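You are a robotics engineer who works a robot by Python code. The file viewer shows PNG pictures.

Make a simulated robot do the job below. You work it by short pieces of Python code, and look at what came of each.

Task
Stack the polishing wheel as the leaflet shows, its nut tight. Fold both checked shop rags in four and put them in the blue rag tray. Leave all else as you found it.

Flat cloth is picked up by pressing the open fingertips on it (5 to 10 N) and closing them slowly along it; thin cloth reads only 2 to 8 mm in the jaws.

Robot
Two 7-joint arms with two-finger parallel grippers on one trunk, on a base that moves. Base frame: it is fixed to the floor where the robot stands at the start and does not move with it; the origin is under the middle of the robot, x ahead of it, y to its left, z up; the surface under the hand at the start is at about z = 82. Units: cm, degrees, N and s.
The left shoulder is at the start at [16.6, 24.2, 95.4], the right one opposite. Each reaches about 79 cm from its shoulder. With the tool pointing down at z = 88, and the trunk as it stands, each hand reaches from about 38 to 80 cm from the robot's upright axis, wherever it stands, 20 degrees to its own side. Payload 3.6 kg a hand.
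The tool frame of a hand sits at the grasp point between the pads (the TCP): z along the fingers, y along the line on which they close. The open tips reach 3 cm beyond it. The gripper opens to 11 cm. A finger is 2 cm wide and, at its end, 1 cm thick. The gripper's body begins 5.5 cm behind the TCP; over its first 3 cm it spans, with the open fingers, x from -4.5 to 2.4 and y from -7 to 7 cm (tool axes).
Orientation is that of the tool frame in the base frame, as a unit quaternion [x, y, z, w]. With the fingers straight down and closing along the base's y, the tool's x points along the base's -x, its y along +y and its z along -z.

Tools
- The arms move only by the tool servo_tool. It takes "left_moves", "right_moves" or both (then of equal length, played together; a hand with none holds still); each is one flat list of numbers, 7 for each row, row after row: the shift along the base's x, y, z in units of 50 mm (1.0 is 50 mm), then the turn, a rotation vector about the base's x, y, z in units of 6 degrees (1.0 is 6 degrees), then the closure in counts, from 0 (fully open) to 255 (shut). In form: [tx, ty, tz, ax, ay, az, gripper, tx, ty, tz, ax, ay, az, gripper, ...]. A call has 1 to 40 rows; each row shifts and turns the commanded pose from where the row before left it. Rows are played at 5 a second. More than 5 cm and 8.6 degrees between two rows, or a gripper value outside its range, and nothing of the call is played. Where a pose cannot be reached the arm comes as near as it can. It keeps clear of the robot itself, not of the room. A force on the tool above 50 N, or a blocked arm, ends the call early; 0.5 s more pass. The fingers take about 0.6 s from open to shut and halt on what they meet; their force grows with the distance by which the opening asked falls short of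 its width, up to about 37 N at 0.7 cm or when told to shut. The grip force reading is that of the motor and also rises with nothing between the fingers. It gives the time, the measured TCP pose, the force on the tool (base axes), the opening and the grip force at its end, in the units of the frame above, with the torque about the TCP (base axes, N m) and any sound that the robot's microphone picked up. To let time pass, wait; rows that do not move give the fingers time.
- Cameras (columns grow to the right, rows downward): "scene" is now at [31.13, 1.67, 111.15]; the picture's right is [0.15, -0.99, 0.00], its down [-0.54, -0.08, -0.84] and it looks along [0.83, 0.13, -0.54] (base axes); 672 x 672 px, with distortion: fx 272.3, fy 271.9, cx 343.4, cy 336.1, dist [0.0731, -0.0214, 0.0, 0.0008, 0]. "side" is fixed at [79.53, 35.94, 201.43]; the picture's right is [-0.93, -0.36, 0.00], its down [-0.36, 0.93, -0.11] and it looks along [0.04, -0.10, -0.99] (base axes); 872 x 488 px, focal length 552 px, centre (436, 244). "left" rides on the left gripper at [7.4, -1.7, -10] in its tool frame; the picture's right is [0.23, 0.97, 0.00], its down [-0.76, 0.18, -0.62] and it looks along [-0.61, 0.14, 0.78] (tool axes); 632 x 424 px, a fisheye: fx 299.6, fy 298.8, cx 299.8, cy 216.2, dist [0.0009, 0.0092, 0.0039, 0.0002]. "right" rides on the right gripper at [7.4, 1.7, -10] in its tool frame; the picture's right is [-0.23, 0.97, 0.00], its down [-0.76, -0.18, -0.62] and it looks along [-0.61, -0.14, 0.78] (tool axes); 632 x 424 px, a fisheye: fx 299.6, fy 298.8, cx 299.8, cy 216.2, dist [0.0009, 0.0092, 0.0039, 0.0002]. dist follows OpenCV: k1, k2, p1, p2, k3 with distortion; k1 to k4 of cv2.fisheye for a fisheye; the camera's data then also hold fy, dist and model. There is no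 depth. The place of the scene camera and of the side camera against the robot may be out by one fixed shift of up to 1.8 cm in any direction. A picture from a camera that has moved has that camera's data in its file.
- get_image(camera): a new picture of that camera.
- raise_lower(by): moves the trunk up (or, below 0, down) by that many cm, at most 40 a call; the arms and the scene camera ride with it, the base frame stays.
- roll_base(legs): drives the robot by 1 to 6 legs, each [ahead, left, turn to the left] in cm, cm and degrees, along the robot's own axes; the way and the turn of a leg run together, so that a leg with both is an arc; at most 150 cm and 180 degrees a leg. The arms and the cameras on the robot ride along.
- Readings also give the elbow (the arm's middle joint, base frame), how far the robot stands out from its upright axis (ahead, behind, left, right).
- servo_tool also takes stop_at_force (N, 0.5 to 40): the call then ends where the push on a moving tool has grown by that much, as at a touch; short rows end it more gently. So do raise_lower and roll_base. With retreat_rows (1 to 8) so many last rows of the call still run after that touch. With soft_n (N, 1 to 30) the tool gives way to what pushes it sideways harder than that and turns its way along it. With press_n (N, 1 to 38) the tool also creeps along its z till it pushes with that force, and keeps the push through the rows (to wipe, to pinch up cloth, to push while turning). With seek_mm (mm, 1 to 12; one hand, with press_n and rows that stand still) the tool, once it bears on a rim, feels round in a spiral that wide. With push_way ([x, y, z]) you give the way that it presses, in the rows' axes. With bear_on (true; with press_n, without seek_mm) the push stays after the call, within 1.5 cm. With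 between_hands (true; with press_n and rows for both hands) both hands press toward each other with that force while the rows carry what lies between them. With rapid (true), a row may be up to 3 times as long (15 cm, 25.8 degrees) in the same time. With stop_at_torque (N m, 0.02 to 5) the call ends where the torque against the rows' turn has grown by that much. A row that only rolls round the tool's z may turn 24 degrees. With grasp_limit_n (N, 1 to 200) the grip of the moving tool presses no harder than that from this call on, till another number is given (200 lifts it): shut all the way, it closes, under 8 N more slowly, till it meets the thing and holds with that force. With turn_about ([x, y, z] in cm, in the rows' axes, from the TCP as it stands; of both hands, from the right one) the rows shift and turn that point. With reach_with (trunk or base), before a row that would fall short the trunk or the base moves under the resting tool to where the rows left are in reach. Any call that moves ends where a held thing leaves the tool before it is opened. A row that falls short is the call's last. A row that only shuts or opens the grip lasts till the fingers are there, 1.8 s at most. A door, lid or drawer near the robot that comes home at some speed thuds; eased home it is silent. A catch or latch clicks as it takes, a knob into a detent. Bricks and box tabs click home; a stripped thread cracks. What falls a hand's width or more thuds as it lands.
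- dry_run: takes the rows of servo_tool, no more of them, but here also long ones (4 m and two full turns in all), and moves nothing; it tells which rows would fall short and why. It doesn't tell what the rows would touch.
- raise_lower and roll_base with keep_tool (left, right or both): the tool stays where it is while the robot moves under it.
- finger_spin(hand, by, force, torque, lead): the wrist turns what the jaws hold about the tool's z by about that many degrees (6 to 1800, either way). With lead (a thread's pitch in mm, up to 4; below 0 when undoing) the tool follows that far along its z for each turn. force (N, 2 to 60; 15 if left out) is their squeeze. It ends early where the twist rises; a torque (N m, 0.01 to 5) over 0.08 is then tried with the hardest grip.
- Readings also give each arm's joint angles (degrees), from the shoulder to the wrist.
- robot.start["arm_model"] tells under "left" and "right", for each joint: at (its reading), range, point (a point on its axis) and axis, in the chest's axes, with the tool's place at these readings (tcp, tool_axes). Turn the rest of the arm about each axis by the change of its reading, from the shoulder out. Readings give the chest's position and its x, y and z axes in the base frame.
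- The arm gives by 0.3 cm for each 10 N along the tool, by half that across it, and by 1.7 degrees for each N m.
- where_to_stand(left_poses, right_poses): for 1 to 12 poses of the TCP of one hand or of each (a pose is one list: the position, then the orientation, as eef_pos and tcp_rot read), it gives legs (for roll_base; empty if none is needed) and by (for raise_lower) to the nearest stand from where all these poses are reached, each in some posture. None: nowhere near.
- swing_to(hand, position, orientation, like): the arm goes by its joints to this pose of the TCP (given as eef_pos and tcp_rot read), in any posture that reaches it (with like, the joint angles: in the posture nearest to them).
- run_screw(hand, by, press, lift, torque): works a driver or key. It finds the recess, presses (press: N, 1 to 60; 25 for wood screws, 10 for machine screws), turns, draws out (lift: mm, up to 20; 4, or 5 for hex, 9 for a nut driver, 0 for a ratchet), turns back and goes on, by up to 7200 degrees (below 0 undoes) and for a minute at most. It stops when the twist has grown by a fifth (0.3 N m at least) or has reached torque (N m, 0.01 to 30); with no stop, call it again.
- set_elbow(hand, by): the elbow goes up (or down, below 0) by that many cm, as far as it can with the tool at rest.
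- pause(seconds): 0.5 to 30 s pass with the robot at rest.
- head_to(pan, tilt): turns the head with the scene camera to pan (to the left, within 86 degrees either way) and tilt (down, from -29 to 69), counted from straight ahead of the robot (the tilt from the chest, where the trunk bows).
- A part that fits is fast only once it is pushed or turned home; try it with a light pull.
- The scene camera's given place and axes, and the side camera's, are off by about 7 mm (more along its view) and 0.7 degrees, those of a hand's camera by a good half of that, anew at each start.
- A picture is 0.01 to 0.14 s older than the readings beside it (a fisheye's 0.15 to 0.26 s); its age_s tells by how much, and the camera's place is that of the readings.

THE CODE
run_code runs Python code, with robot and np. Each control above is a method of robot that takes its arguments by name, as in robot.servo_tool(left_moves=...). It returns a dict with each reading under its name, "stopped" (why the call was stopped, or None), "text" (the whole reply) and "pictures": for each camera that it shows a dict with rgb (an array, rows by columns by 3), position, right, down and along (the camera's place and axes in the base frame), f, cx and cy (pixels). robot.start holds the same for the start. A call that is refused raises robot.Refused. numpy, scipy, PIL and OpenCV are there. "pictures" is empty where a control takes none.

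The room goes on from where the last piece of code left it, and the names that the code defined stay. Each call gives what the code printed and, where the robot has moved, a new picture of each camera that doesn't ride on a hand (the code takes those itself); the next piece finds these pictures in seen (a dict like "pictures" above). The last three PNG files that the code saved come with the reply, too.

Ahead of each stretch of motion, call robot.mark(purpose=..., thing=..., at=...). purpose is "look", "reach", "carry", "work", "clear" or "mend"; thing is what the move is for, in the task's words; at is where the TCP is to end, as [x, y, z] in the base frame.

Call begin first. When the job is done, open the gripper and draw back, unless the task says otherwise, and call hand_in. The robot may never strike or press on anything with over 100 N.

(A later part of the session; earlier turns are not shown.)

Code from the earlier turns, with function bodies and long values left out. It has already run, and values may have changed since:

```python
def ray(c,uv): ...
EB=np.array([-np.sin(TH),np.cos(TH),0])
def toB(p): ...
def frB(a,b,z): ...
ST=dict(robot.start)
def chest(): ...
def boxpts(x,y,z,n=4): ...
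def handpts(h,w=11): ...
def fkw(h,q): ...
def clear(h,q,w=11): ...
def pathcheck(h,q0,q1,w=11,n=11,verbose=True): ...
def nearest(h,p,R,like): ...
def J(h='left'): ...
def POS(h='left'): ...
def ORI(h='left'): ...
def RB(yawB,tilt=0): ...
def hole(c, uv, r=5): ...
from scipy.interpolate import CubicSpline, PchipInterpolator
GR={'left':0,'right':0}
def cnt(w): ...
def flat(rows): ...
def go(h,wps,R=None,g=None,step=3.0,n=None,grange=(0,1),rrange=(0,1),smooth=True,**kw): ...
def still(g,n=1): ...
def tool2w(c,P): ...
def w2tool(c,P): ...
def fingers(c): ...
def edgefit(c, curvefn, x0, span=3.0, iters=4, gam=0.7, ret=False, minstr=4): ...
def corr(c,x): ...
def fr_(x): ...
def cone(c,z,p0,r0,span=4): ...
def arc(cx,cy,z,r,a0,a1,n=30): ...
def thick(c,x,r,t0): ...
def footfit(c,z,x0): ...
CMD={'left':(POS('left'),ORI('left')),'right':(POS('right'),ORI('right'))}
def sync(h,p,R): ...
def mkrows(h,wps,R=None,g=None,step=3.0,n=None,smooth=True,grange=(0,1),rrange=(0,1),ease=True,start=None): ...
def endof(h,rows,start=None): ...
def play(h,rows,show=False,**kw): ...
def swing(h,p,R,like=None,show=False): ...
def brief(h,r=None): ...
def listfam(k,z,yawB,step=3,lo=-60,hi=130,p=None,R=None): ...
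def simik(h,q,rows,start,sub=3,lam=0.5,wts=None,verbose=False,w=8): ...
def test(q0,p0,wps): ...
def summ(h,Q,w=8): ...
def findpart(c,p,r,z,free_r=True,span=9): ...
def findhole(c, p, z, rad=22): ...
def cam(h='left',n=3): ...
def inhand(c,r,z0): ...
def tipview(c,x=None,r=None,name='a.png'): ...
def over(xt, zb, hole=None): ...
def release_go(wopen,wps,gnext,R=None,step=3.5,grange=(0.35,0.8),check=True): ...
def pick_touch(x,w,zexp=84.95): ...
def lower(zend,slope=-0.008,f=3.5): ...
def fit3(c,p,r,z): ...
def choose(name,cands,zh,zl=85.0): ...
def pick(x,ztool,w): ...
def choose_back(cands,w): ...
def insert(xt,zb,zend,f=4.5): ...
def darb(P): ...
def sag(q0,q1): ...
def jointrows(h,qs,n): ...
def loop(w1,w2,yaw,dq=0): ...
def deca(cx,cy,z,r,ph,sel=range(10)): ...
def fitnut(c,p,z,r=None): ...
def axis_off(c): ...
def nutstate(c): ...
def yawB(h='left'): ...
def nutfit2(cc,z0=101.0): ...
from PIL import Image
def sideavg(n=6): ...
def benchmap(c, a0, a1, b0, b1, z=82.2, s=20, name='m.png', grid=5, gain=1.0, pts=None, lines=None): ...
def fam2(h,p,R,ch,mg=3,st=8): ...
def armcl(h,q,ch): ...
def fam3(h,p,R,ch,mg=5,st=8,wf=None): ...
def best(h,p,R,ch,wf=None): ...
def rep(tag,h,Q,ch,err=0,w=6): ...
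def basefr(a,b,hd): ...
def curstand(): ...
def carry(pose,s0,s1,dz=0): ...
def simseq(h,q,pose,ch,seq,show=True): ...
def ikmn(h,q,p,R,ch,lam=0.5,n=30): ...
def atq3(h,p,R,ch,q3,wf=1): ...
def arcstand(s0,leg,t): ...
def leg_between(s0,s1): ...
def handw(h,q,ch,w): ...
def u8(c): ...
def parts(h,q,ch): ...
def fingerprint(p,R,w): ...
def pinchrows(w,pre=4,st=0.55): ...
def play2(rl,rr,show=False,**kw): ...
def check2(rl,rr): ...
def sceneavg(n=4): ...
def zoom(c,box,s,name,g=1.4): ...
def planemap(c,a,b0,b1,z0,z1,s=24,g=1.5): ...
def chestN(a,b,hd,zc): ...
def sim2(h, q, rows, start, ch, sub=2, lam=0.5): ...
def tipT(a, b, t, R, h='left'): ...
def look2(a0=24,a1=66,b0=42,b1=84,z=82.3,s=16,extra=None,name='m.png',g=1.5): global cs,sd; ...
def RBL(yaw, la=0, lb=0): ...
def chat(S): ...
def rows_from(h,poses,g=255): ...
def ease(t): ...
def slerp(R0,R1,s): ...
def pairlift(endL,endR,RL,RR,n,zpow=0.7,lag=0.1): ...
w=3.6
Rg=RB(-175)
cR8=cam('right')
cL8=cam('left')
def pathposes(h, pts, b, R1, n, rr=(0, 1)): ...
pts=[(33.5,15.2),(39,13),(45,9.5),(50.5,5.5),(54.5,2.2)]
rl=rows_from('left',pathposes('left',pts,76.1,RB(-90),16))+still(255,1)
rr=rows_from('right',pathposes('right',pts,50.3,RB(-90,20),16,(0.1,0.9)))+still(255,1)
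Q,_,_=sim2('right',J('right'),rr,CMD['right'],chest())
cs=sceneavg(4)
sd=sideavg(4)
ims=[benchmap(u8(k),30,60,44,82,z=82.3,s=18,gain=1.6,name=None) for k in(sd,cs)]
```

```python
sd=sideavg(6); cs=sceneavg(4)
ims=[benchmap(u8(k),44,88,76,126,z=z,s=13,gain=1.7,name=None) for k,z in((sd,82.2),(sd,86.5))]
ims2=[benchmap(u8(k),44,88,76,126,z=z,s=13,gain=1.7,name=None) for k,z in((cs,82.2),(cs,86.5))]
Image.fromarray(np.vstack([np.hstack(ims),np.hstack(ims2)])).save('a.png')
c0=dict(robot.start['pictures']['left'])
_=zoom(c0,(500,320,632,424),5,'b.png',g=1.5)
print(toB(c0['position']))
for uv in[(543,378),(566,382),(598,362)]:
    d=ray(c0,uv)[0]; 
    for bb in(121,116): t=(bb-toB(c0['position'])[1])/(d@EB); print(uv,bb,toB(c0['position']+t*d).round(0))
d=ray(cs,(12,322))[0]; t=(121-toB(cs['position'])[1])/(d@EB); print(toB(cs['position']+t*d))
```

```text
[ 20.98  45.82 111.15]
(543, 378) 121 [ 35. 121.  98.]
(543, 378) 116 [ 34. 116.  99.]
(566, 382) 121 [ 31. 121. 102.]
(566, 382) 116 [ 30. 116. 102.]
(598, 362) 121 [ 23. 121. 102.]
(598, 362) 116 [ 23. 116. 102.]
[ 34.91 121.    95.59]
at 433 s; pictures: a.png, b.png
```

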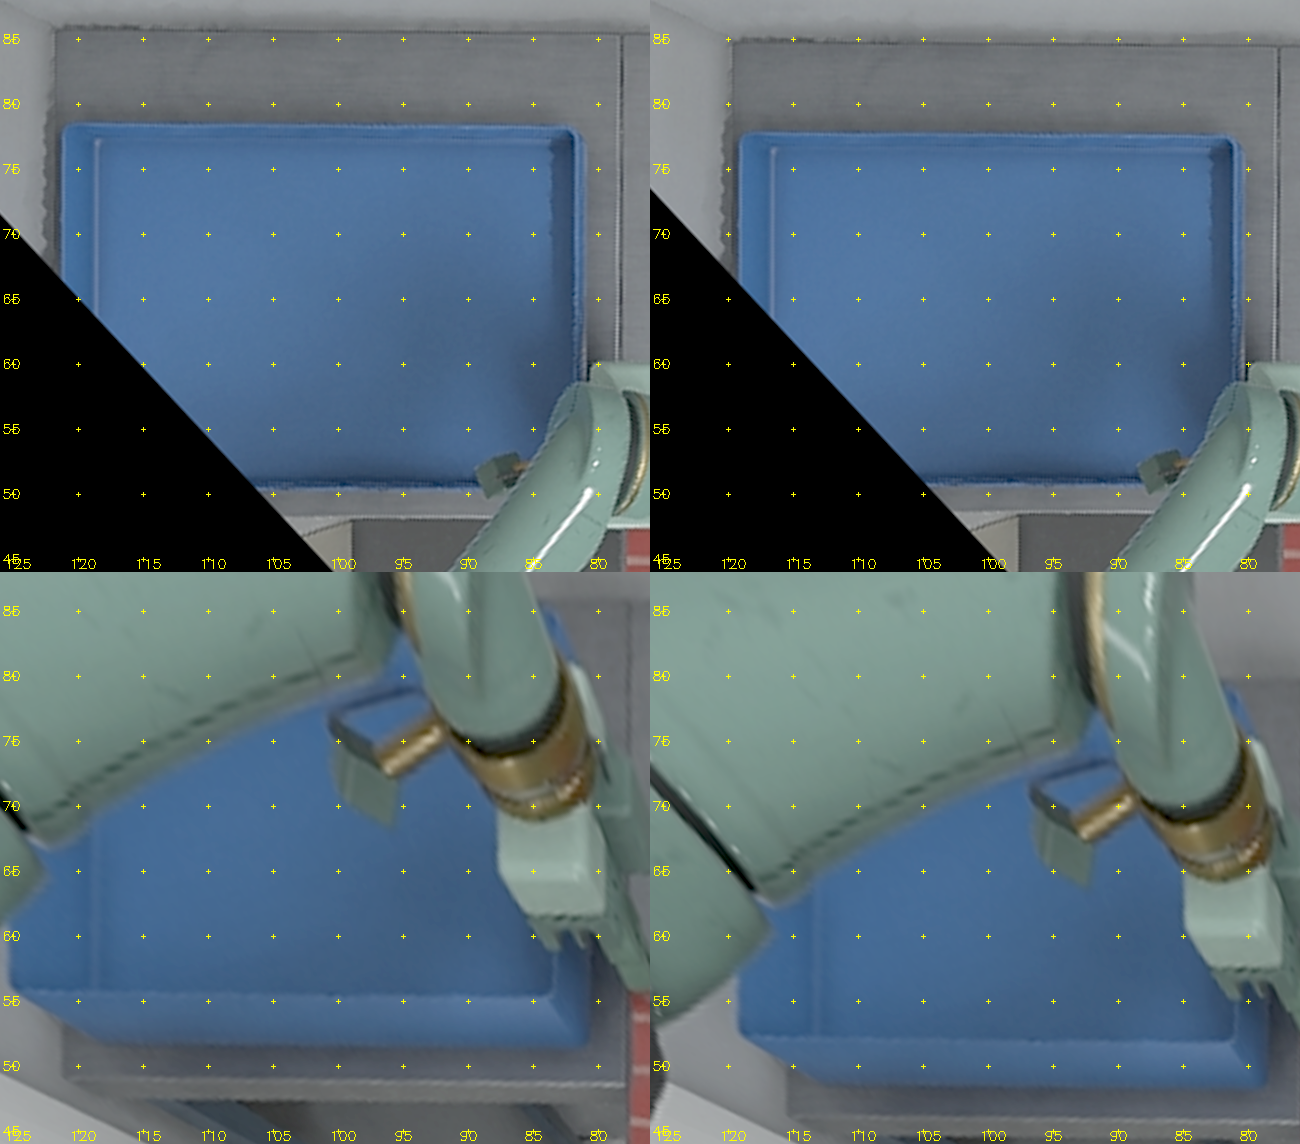

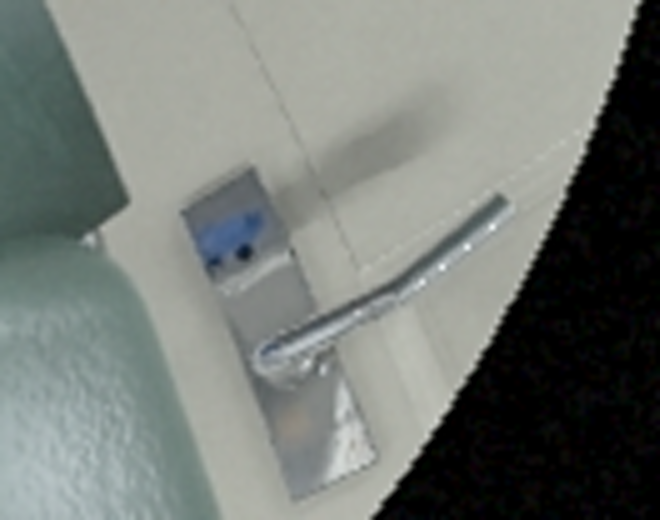

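```python
w=4.4
rl=rows_from('left',pathposes('left',[(55.7,1.2)],76.1,RB(-90),2))+still(cnt(3),2)
rr=rows_from('right',pathposes('right',[(55.7,1.4)],50.3,RB(-90,20),2))+still(cnt(3),2)
pl=endof('left',rl); pr=endof('right',rr); GR['left']=GR['right']=cnt(3)
rl+=mkrows('left',[frB(55.7,76,90),frB(55.5,71,93),frB(54.6,63.2,89.5)],RB(-180),g=cnt(w),n=17,start=pl,rrange=(0.1,1))
rr+=mkrows('right',[frB(54.5,52,90.5),frB(45,53,94),frB(41.0,58,93),frB(41.6,63.1,89.5)],RB(0),g=cnt(w),n=17,start=pr,rrange=(0.08,1))
GR['left']=GR['right']=255
print([(round(max(np.linalg.norm(x[3:6])*6 for x in k),1)) for k in(rl,rr)]); check2(rl,rr)
Q,_,_=sim2('right',J('right'),rr,CMD['right'],chest()); print([float(parts('right',q,chest()).min()) for q in Q])
```

```text
[np.float64(7.3), np.float64(7.3)]
chk        l q [  98.    6. -109.   62. -106.   87.   22.] E [ 34.  82. 117.] mg 29(j2) arm 19.8 hand 19.3 wall 20.5 arb 36.3 err 0.00
chk        r q [ 103.   -1. -113.   85. -106.   80. -112.] E [ 39.  36. 119.] mg 20(j2) arm 3.5 hand 10.1 wall 22.5 arb 28.7 err 0.00
n 21 hand-hand min 3.9 end 3.9 elbow/leaflet min [13.6 13.6  8.   8. ]
[8.4, 8.2, 8.1, 8.0, 8.5, 9.1, 9.7, 10.2, 10.8, 11.4, 12.2, 12.9, 13.5, 13.9, 14.3, 14.5, 14.4, 14.1, 13.8, 13.5, 13.2]
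at 433 s; pictures: none, as the robot has not moved
```

```python
robot.mark(purpose='reach',thing='halved red rag, both ends of its short midline',at=[float(x) for x in frB(54.6,63.2,85.2)])
r=play2(rl+still(cnt(w),1),rr+still(cnt(w),1))
cR9=cam('right'); cL9=cam('left')
fp=fingerprint(POS('right'),ORI('right'),w)+fingerprint(POS('left'),ORI('left'),w)
ims=[benchmap(u8(k),36,60,45,81,z=z,s=26,gain=1.5,grid=2,name=None,lines=fp) for k,z in((cL9,82.3),(cR9,82.6))]
Image.fromarray(np.vstack(ims)).save('m.png')
_=zoom(cR9,(60,0,560,260),2.6,'hr.png',g=1.5)
```

```text
left t 437.6 B [54.6  63.15 89.55] F [-0.5, 0.1, 0.5] M [0.0, -0.06, 0.0] w 4.46 gf 0.0 q [  99.    6. -109.   61. -106.   87.   22.] E [ 34.  81. 117.] zc 118.01
right t 437.6 B [41.55 63.07 89.33] F [0.3, 0.7, -0.1] M [-0.1, 0.04, 0.0] w 4.46 gf 0.1 q [ 105.   -2. -115.   85. -104.   78. -111.] E [ 39.  37. 120.] zc 118.01
at 438 s; pictures: scene, side, m.png, hr.png
```

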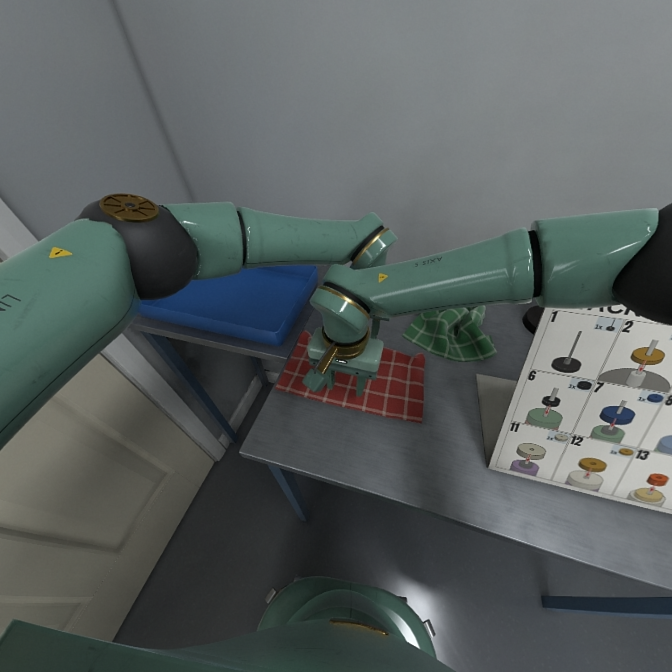

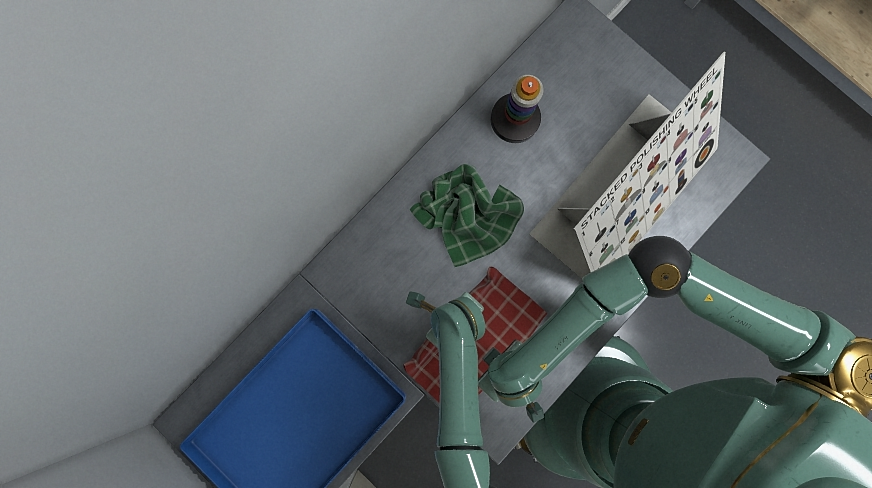

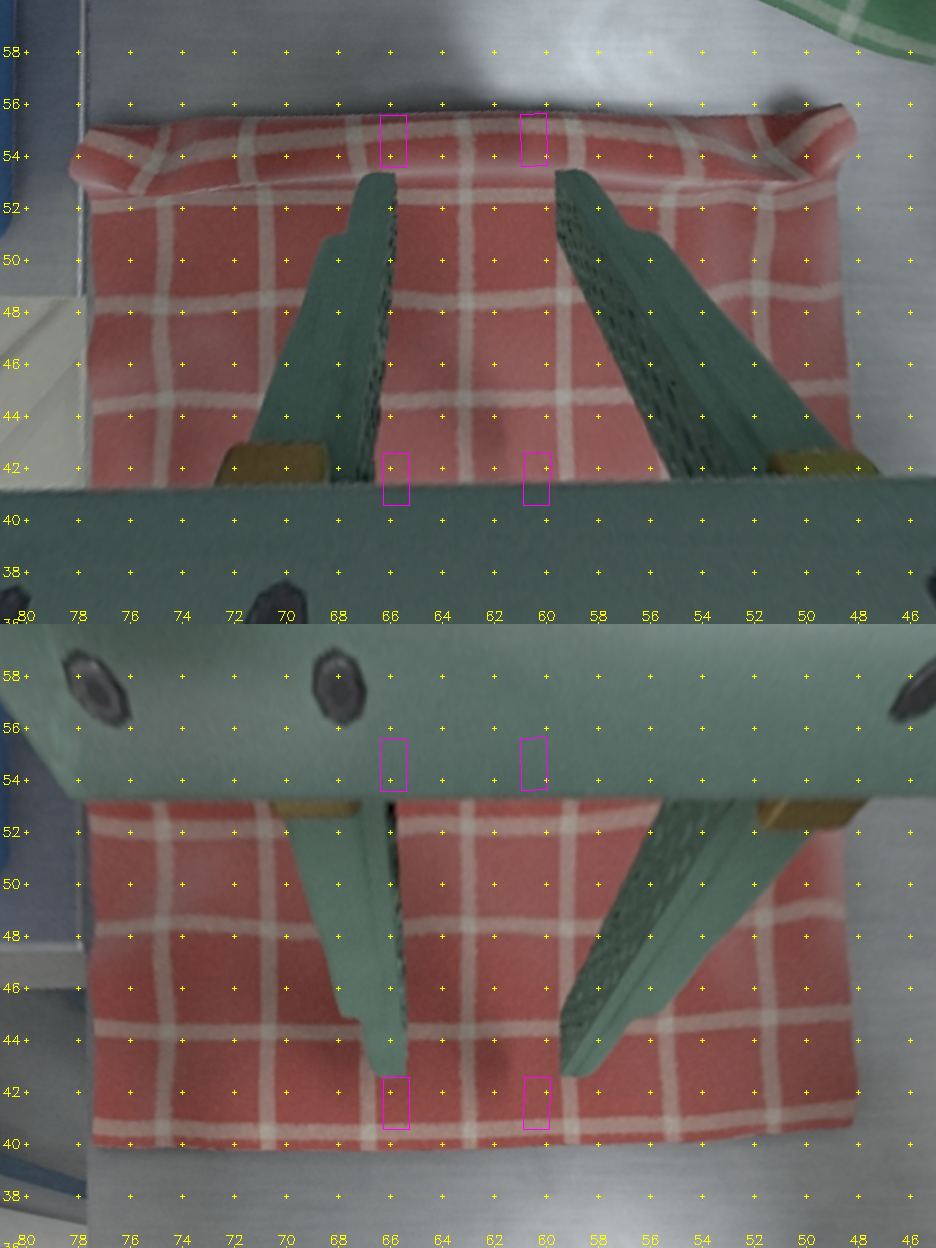

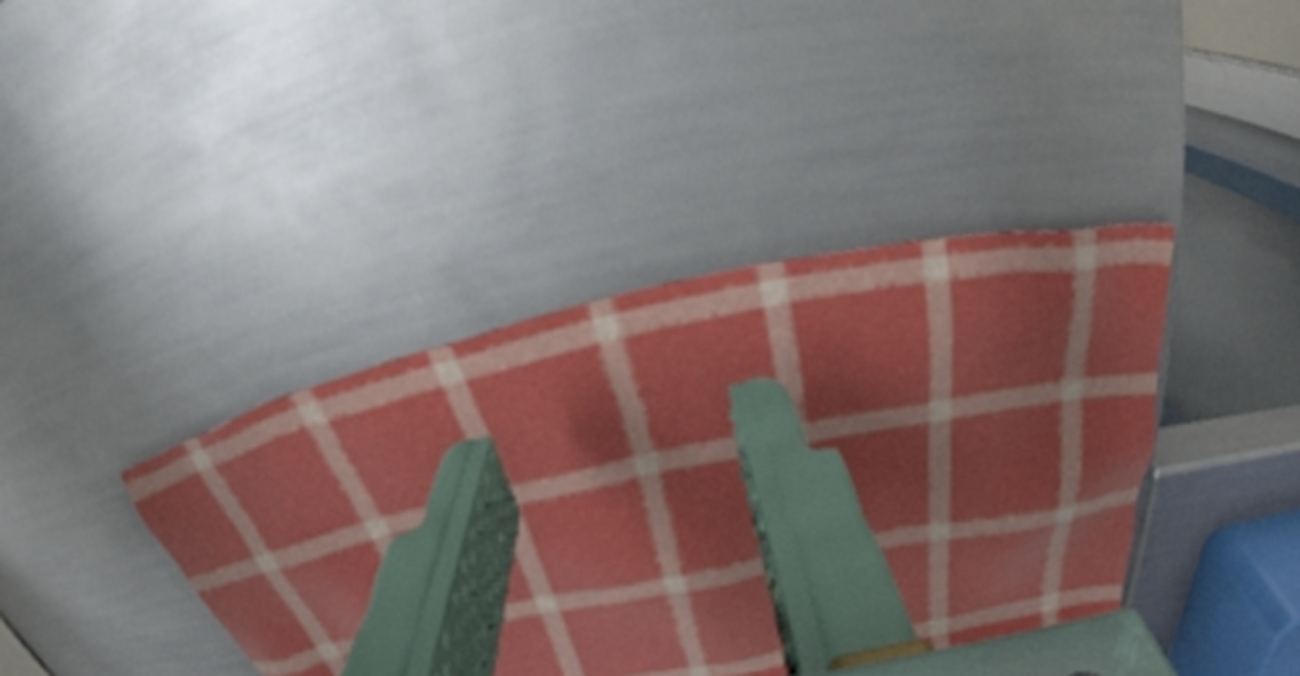

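```python
rl=mkrows('left',[frB(54.7,63.05,85.7)],RB(-180),n=3); rr=mkrows('right',[frB(42.35,62.9,86.0)],RB(0),n=3)
check2(rl,rr)
r=play2(rl,rr)
robot.mark(purpose='work',thing='pinch the halved red rag at both ends of its midline',at=[float(x) for x in frB(54.7,63.05,85.1)])
r=play2(pinchrows(w,5),pinchrows(w,5),press_n=7)
cR9=cam('right'); cL9=cam('left')
Image.fromarray(np.vstack([zoom(cR9,(80,0,530,220),2.8,None,g=1.6),zoom(cL9,(80,0,530,220),2.8,None,g=1.8)])).save('c.png')
```

```text
chk        l q [  94.    4. -110.   57. -107.   84.   22.] E [ 34.  80. 114.] mg 27(j2) arm 19.7 hand 19.4 wall 20.6 arb 36.0 err 0.00
chk        r q [ 100.   -2. -117.   81. -105.   75. -112.] E [ 39.  37. 117.] mg 21(j2) arm 7.8 hand 18.3 wall 38.5 arb 42.8 err 0.00
n 3 hand-hand min 3.4 end 3.4 elbow/leaflet min [14.5 14.5 12.3 12.4]
left t 439.2 B [54.76 63.02 85.7 ] F [-0.4, 0.0, 0.7] M [0.01, -0.06, 0.01] w 4.18 gf 0.2 q [  94.    4. -110.   57. -107.   84.   22.] E [ 34.  80. 114.] zc 118.01
right t 439.2 B [42.36 62.91 85.78] F [0.3, 0.7, 0.1] M [-0.1, 0.03, 0.0] w 4.46 gf 0.1 q [ 101.   -3. -117.   81. -105.   75. -111.] E [ 39.  37. 117.] zc 118.01
left t 447.4 B [54.66 62.99 85.02] F [-1.1, -0.8, 5.7] M [0.01, -0.01, -0.01] w 0.22 gf 37.2 q [  93.    4. -110.   56. -107.   83.   22.] E [ 34.  80. 114.] zc 118.03
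right t 447.4 B [42.35 62.88 85.37] F [1.2, 0.2, 8.3] M [-0.1, 0.04, -0.01] w 0.5 gf 6.8 q [ 100.   -2. -117.   81. -105.   74. -112.] E [ 39.  37. 117.] zc 118.03
at 447 s; pictures: scene, side, c.png
```

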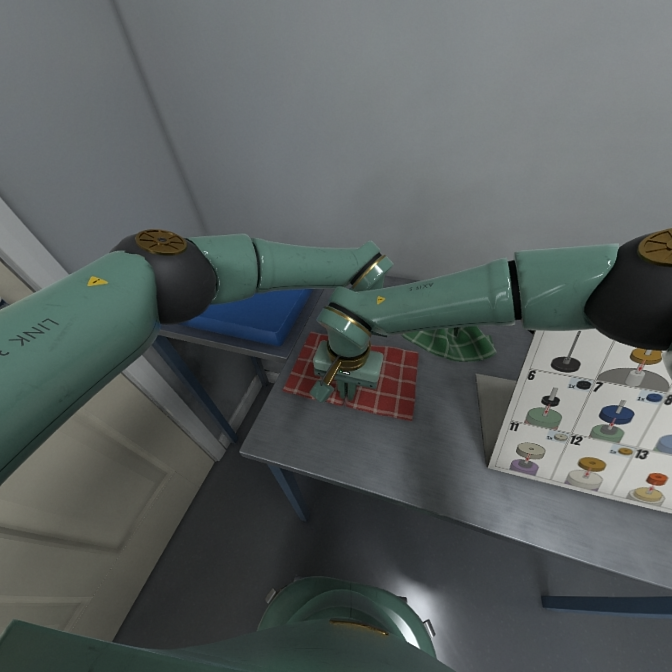

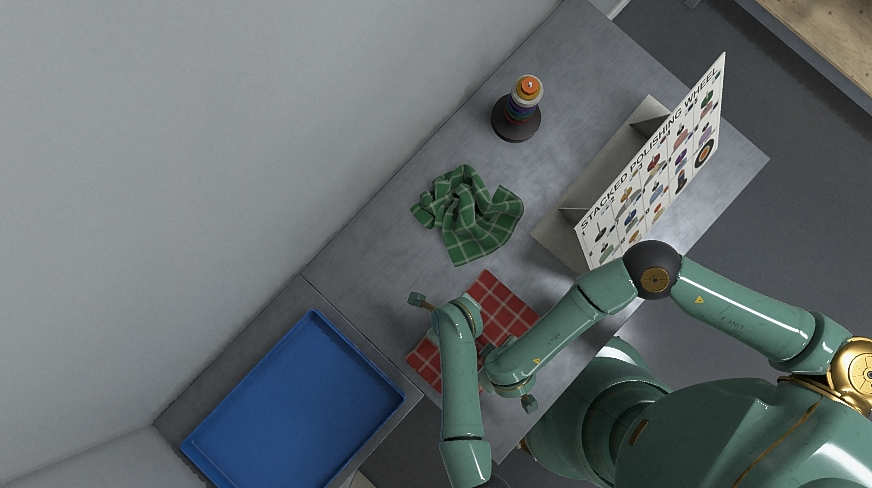

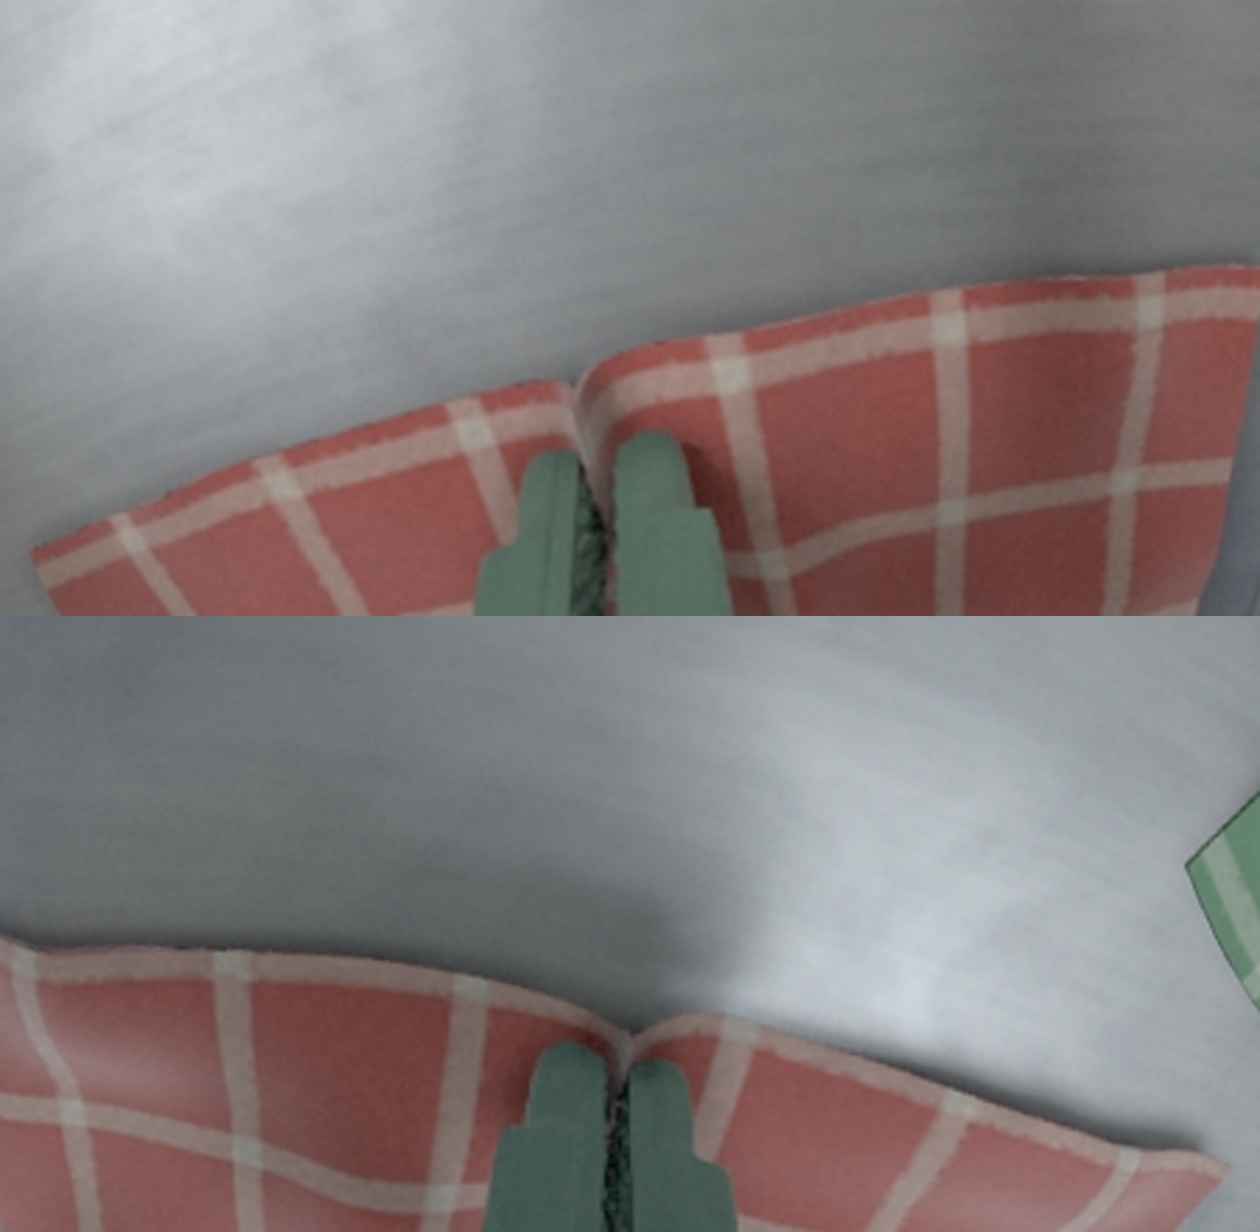

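```python
print([l for l in r['text'].split('\n') if 'grip' in l or 'row' in l], [x[6] for x in pinchrows(w,5)])
r=play2(still(255,2),still(255,2))
```

```text
['left_grip_width: 0.22', 'left_gripper_force: 37.2', 'right_grip_width: 0.5', 'right_gripper_force: 6.8'] [153.1851179673321, 153.1851179673321, 153.1851179673321, 153.1851179673321, 153.1851179673321, 165.9119782214156, 178.63883847549906, 191.36569872958256, 204.092558983666, 216.81941923774954, 229.54627949183302, 243.43012704174228, 255, 255, 255]
left t 447.9 B [54.66 62.99 85.02] F [-1.2, -1.1, 6.1] M [0.03, 0.0, 0.0] w 0.22 gf 37.1 q [  93.    4. -110.   56. -107.   83.   22.] E [ 34.  80. 114.] zc 118.03
right t 447.9 B [42.35 62.88 85.37] F [1.6, 0.3, 7.3] M [-0.1, 0.05, -0.01] w 0.5 gf 6.9 q [ 100.   -2. -117.   81. -105.   74. -112.] E [ 39.  37. 117.] zc 118.03
at 448 s; pictures: scene, side
```

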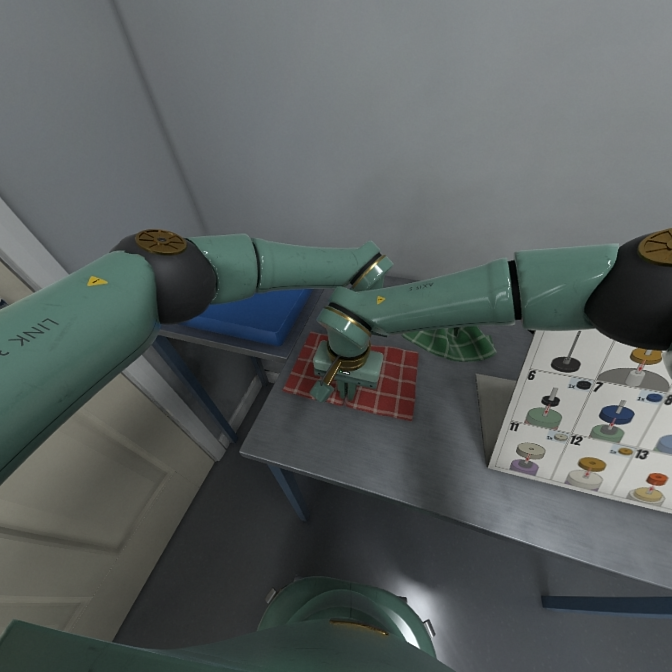

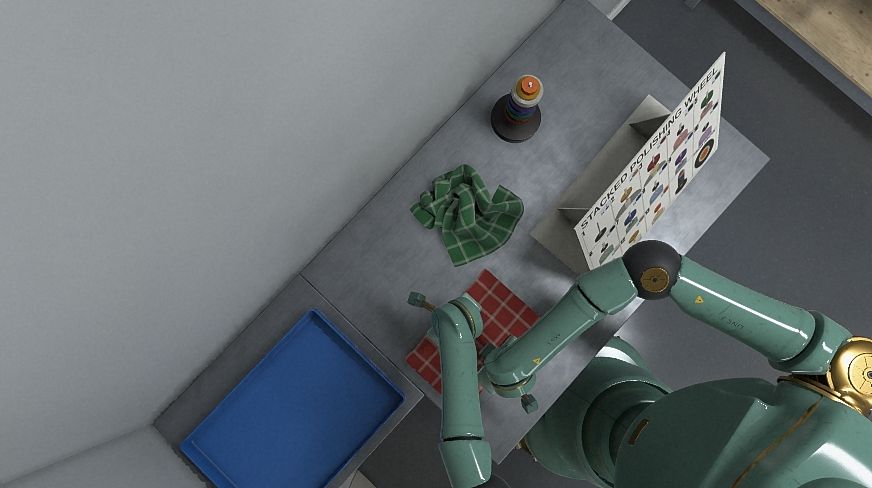

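```python
r=play('right',still(255,3),grasp_limit_n=35)
if ST['right_gripper_force']<15:
    r=play('right',still(cnt(0.95),1)+still(255,3),grasp_limit_n=200)
```

```text
right t 448.6 B [42.35 62.88 85.37] F [1.4, 0.4, 7.4] M [-0.1, 0.04, -0.01] w 0.5 gf 6.6 q [ 100.   -2. -117.   81. -105.   74. -112.] E [ 39.  37. 117.] zc 118.03
right t 455.9 B [42.41 62.82 85.45] F [1.4, 0.3, 0.7] M [-0.08, 0.0, -0.02] w 0.4 gf 37.2 q [ 100.   -2. -117.   82. -105.   74. -112.] E [ 39.  37. 117.] zc 118.03
at 456 s; pictures: scene, side
```

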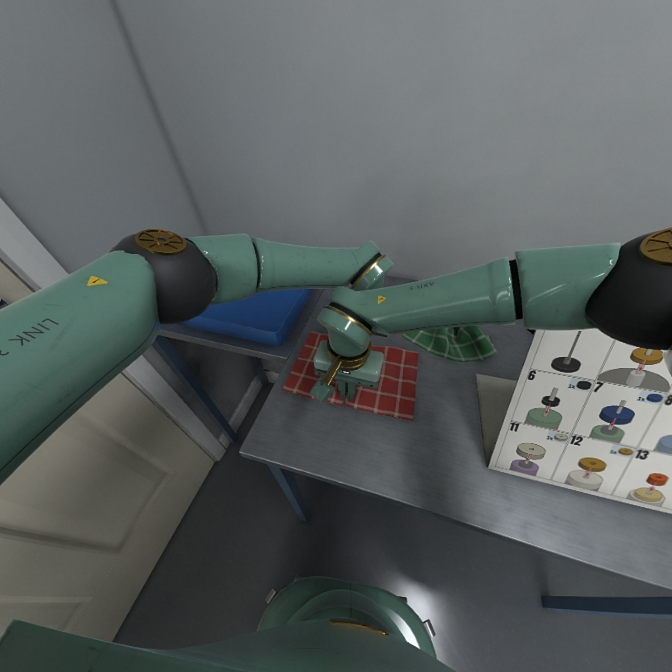

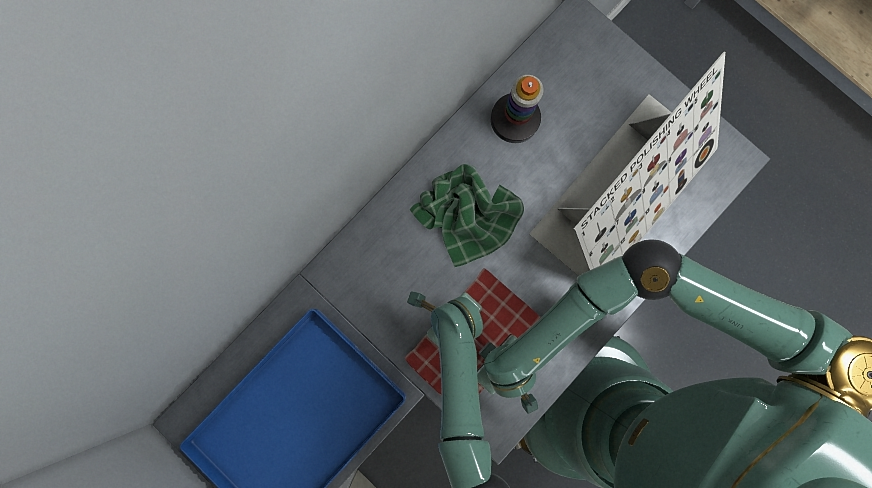

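```python
rl=mkrows('left',[frB(53.4,62.3,91)],RB(-180),n=5)+still(255,1); rr=mkrows('right',[frB(41.1,62.15,91.35)],RB(0),n=5)+still(255,1)
robot.mark(purpose='work',thing='fold the red rag in four by lifting its midline',at=[float(x) for x in frB(51,52,102)])
r=play2(rl,rr)
cR9=cam('right'); cL9=cam('left'); cs=sceneavg(3)
Image.fromarray(np.vstack([zoom(cR9,(80,0,530,220),2.4,None,g=1.6),zoom(cL9,(80,0,530,220),2.4,None,g=1.8)])).save('c.png')
_=zoom(cs,(270,330,440,440),5,'a.png',g=1.7)
```

```text
left t 457.4 B [53.45 62.36 90.71] F [-0.7, 0.0, 0.3] M [0.03, -0.05, -0.02] w 0.22 gf 37.3 q [ 100.    7. -109.   66. -107.   88.   25.] E [ 34.  82. 118.] zc 118.01
right t 457.4 B [41.11 62.14 91.05] F [0.9, 0.5, -0.3] M [-0.08, 0.05, -0.03] w 0.4 gf 36.9 q [ 107.    0. -114.   89. -102.   79. -110.] E [ 39.  36. 121.] zc 118.01
at 457 s; pictures: scene, side, c.png, a.png
```

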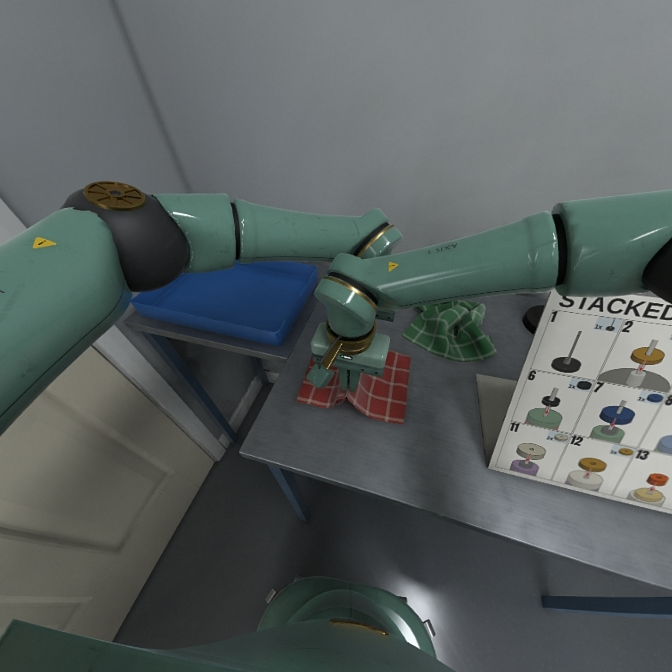

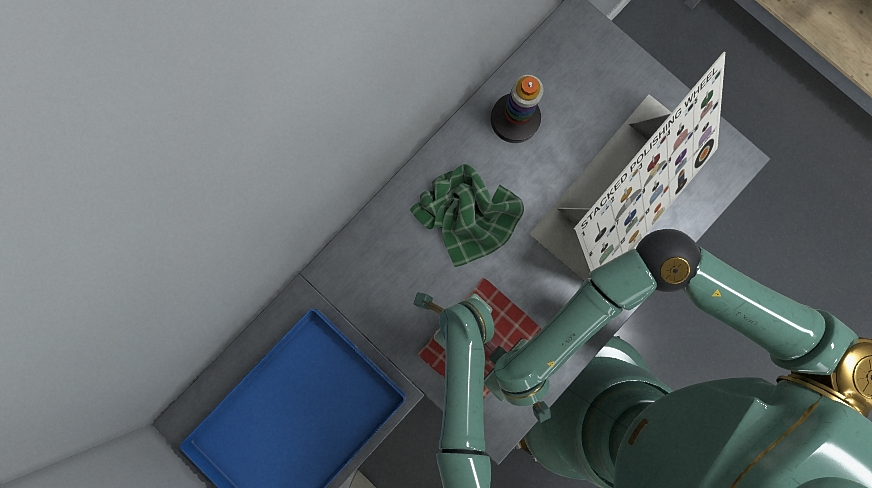

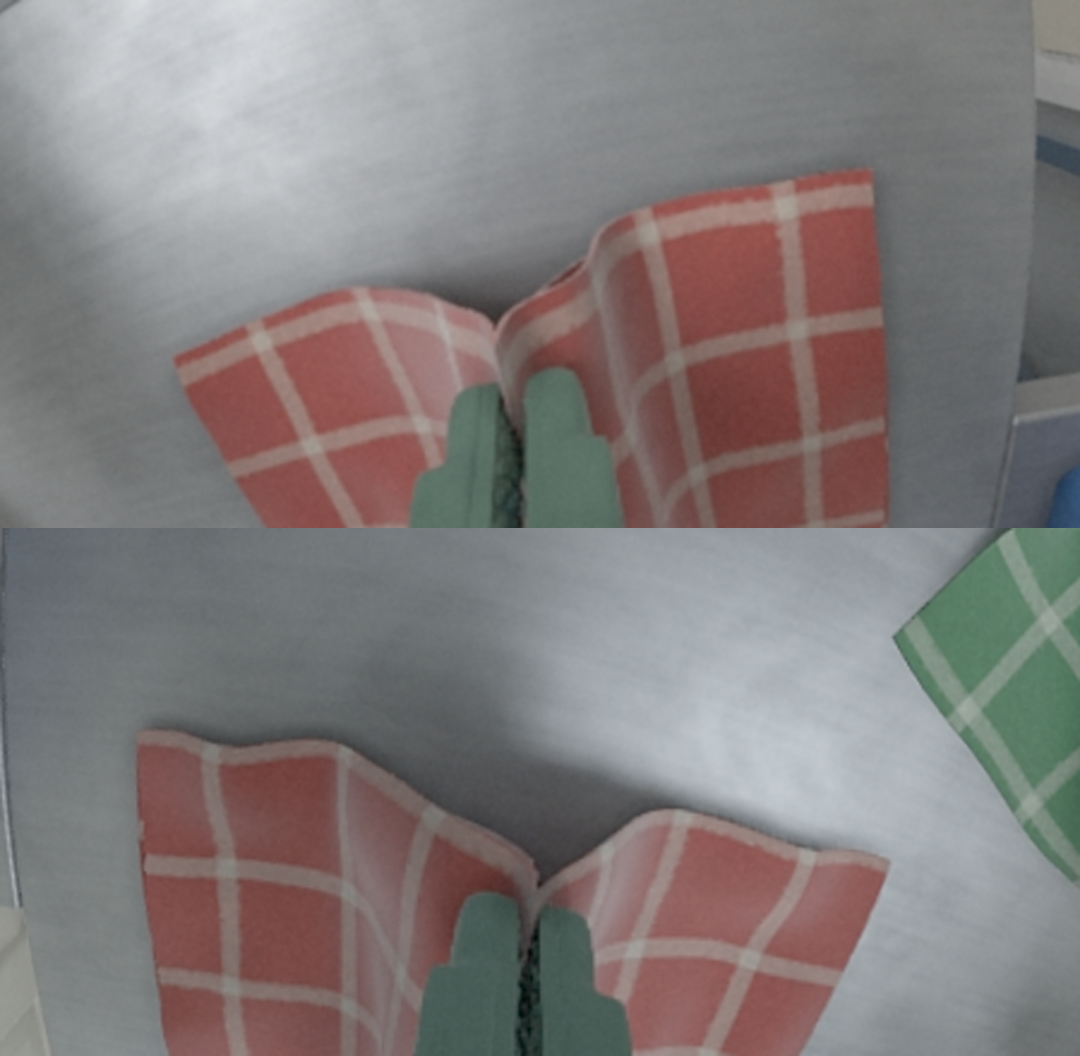

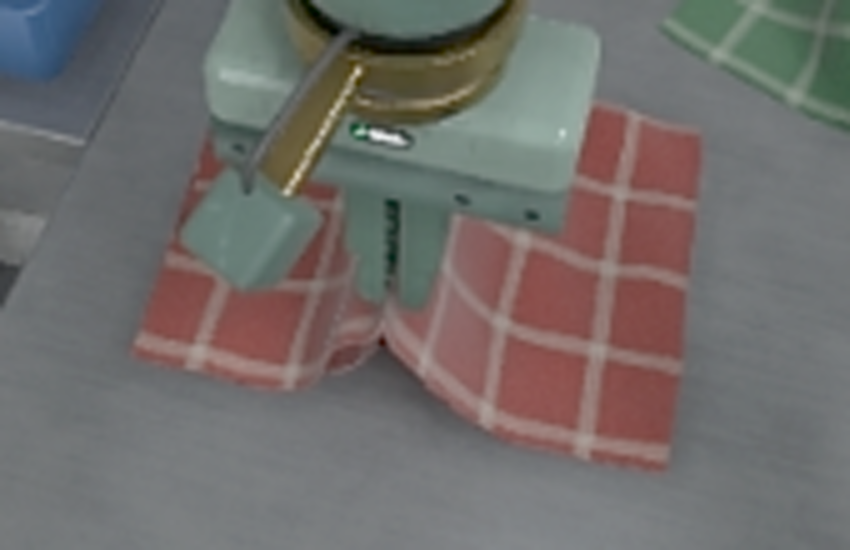

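```python
aL,aR=50.0,37.7
rl=rows_from('left',pathposes('left',[(52.3,60.5,12),(50.8,56,16),(aL,52,16)],0,RB(-180),9))+still(255,2)
rr=rows_from('right',pathposes('right',[(40.0,60.35,12),(38.5,55.85,16),(aR,51.85,16)],0,RB(0),9))+still(255,2)
check2(rl,rr)
r=play2(rl,rr)
cR9=cam('right'); cL9=cam('left'); cs=sceneavg(3)
Image.fromarray(np.hstack([zoom(cR9,(180,0,430,220),2.4,None,g=1.6),zoom(cL9,(180,0,430,220),2.4,None,g=1.8),zoom(cs,(350,340,470,472),4,None,g=1.7)])).save('c.png')
```

```text
chk        l q [ 111.   -5. -104.   65. -103.   98.   31.] E [ 33.  75. 123.] mg 18(j2) arm 12.4 hand 7.2 wall 22.0 arb 30.3 err 0.00
chk        r q [ 122.   21. -110.  116.  -99.   85. -109.] E [ 37.  24. 129.] mg 24(j2) arm 10.6 hand 10.7 wall 39.8 arb 39.3 err 0.00
n 11 hand-hand min 3.3 end 3.3 elbow/leaflet min [17.8 17.8 15.1 15.1]
left t 459.7 B [ 50.01  51.96 100.92] F [-0.4, 0.2, 0.3] M [0.01, -0.04, -0.01] w 0.22 gf 37.2 q [ 111.   -5. -104.   65. -103.   98.   31.] E [ 33.  75. 123.] zc 118.01
right t 459.7 B [ 37.71  51.92 101.32] F [0.6, 0.7, -0.2] M [-0.09, 0.04, -0.02] w 0.4 gf 37.3 q [ 122.   21. -110.  115.  -99.   85. -109.] E [ 37.  24. 129.] zc 118.01
at 461 s; pictures: scene, side, c.png
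```

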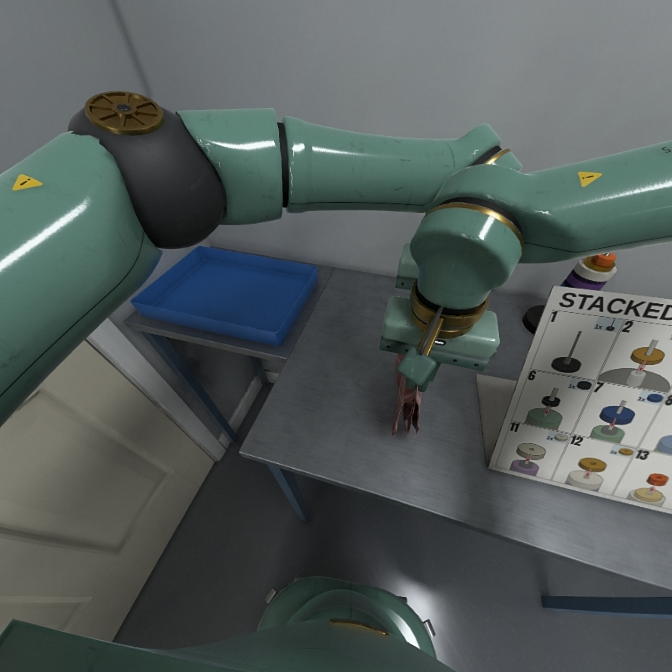

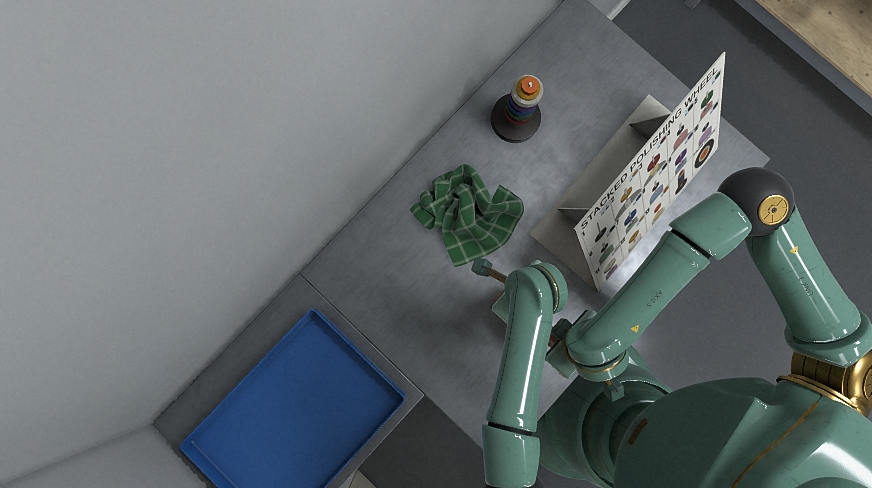

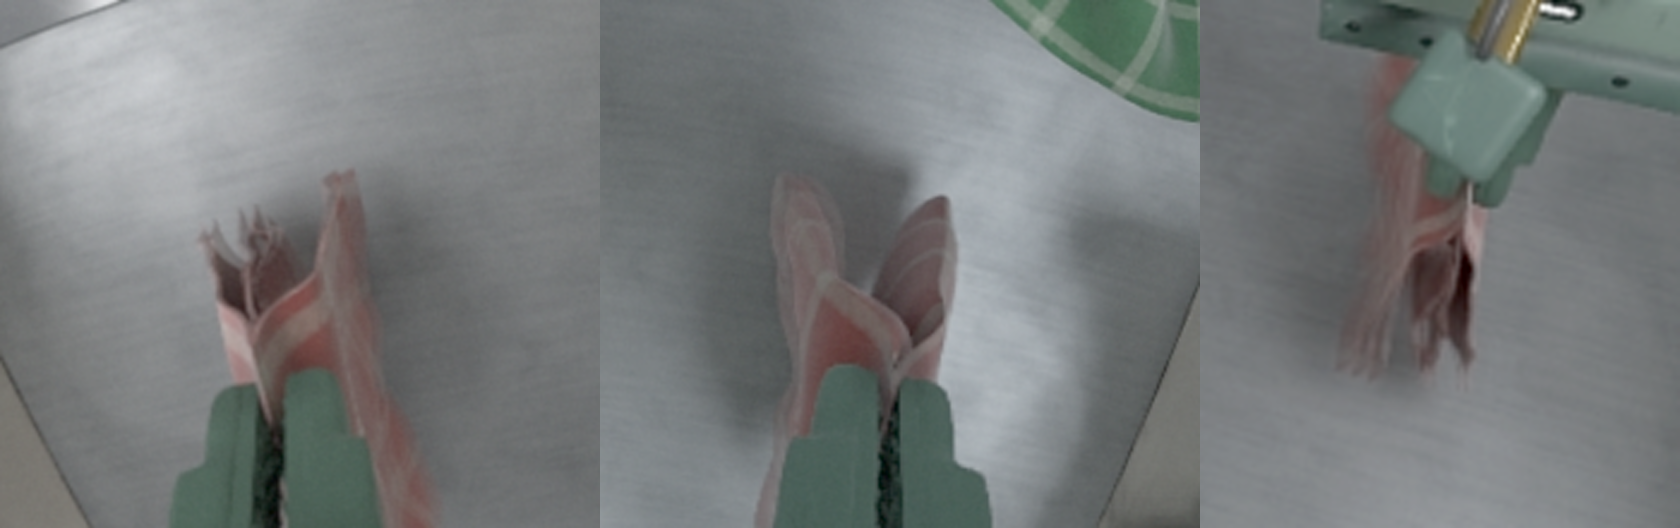

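```python
path=[(53.5,12.9),(58,10.9),(62.5,8),(67,4.4),(70.3,1.3)]
RRe=RBL(0,-12,0); RLe=RBL(-180,0,15)
rl=rows_from('left',pathposes('left',[(aL,b,t) for b,t in path],0,RLe,14,(0.3,1)))
rr=rows_from('right',pathposes('right',[(aR,b-0.1,t) for b,t in path],0,RRe,14,(0.2,1)))
tail=[[*(frB(0,0.8,0)/5),0,0,0,cnt(1.9)],[*(frB(0,1.0,0)/5),0,0,0,cnt(3.0)],[*(frB(0,1.0,0)/5),0,0,0,cnt(3.0)],[*(frB(0,0.8,0.2)/5),0,0,0,cnt(3.0)],[*(frB(0,0.2,1.5)/5),0,0,0,cnt(3.0)]]
check2(rl+tail,rr+tail)
robot.mark(purpose='work',thing='lay the quartered red rag down',at=[float(x) for x in endof('left',rl)[0]])
r=play2(rl+still(255,1),rr+still(255,1))
cR9=cam('right'); cL9=cam('left'); cs=sceneavg(3)
Image.fromarray(np.hstack([zoom(cR9,(60,0,380,240),2.2,None,g=1.6),zoom(cL9,(240,0,560,240),2.2,None,g=1.8)])).save('c.png')
```

```text
chk        l q [  94.   35. -104.   83. -101.   75.   16.] E [ 28.  96. 115.] mg 19(j2) arm 11.8 hand 7.5 wall 25.3 arb 30.3 err 0.00
chk        r q [ 100.  -23. -113.   71. -117.   83. -101.] E [ 34.  47. 117.] mg 0(j2) arm 12.9 hand 10.6 wall 43.1 arb 39.4 err 0.00
n 19 hand-hand min 3.3 end 5.3 elbow/leaflet min [18.4 18.4 17.6 17.6]
left t 464.1 B [50.04 71.11 86.09] F [-1.1, 0.0, 0.6] M [0.07, -0.03, 0.0] w 0.22 gf 37.4 q [  92.   30. -104.   82. -102.   73.   21.] E [ 29.  94. 113.] zc 118.01
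right t 464.1 B [37.1  70.2  86.49] F [1.1, 0.2, 0.1] M [-0.09, 0.03, -0.03] w 0.4 gf 36.6 q [ 103.  -18. -118.   81. -115.   76.  -93.] E [ 36.  45. 119.] zc 118.01
at 464 s; pictures: scene, side, c.png
```

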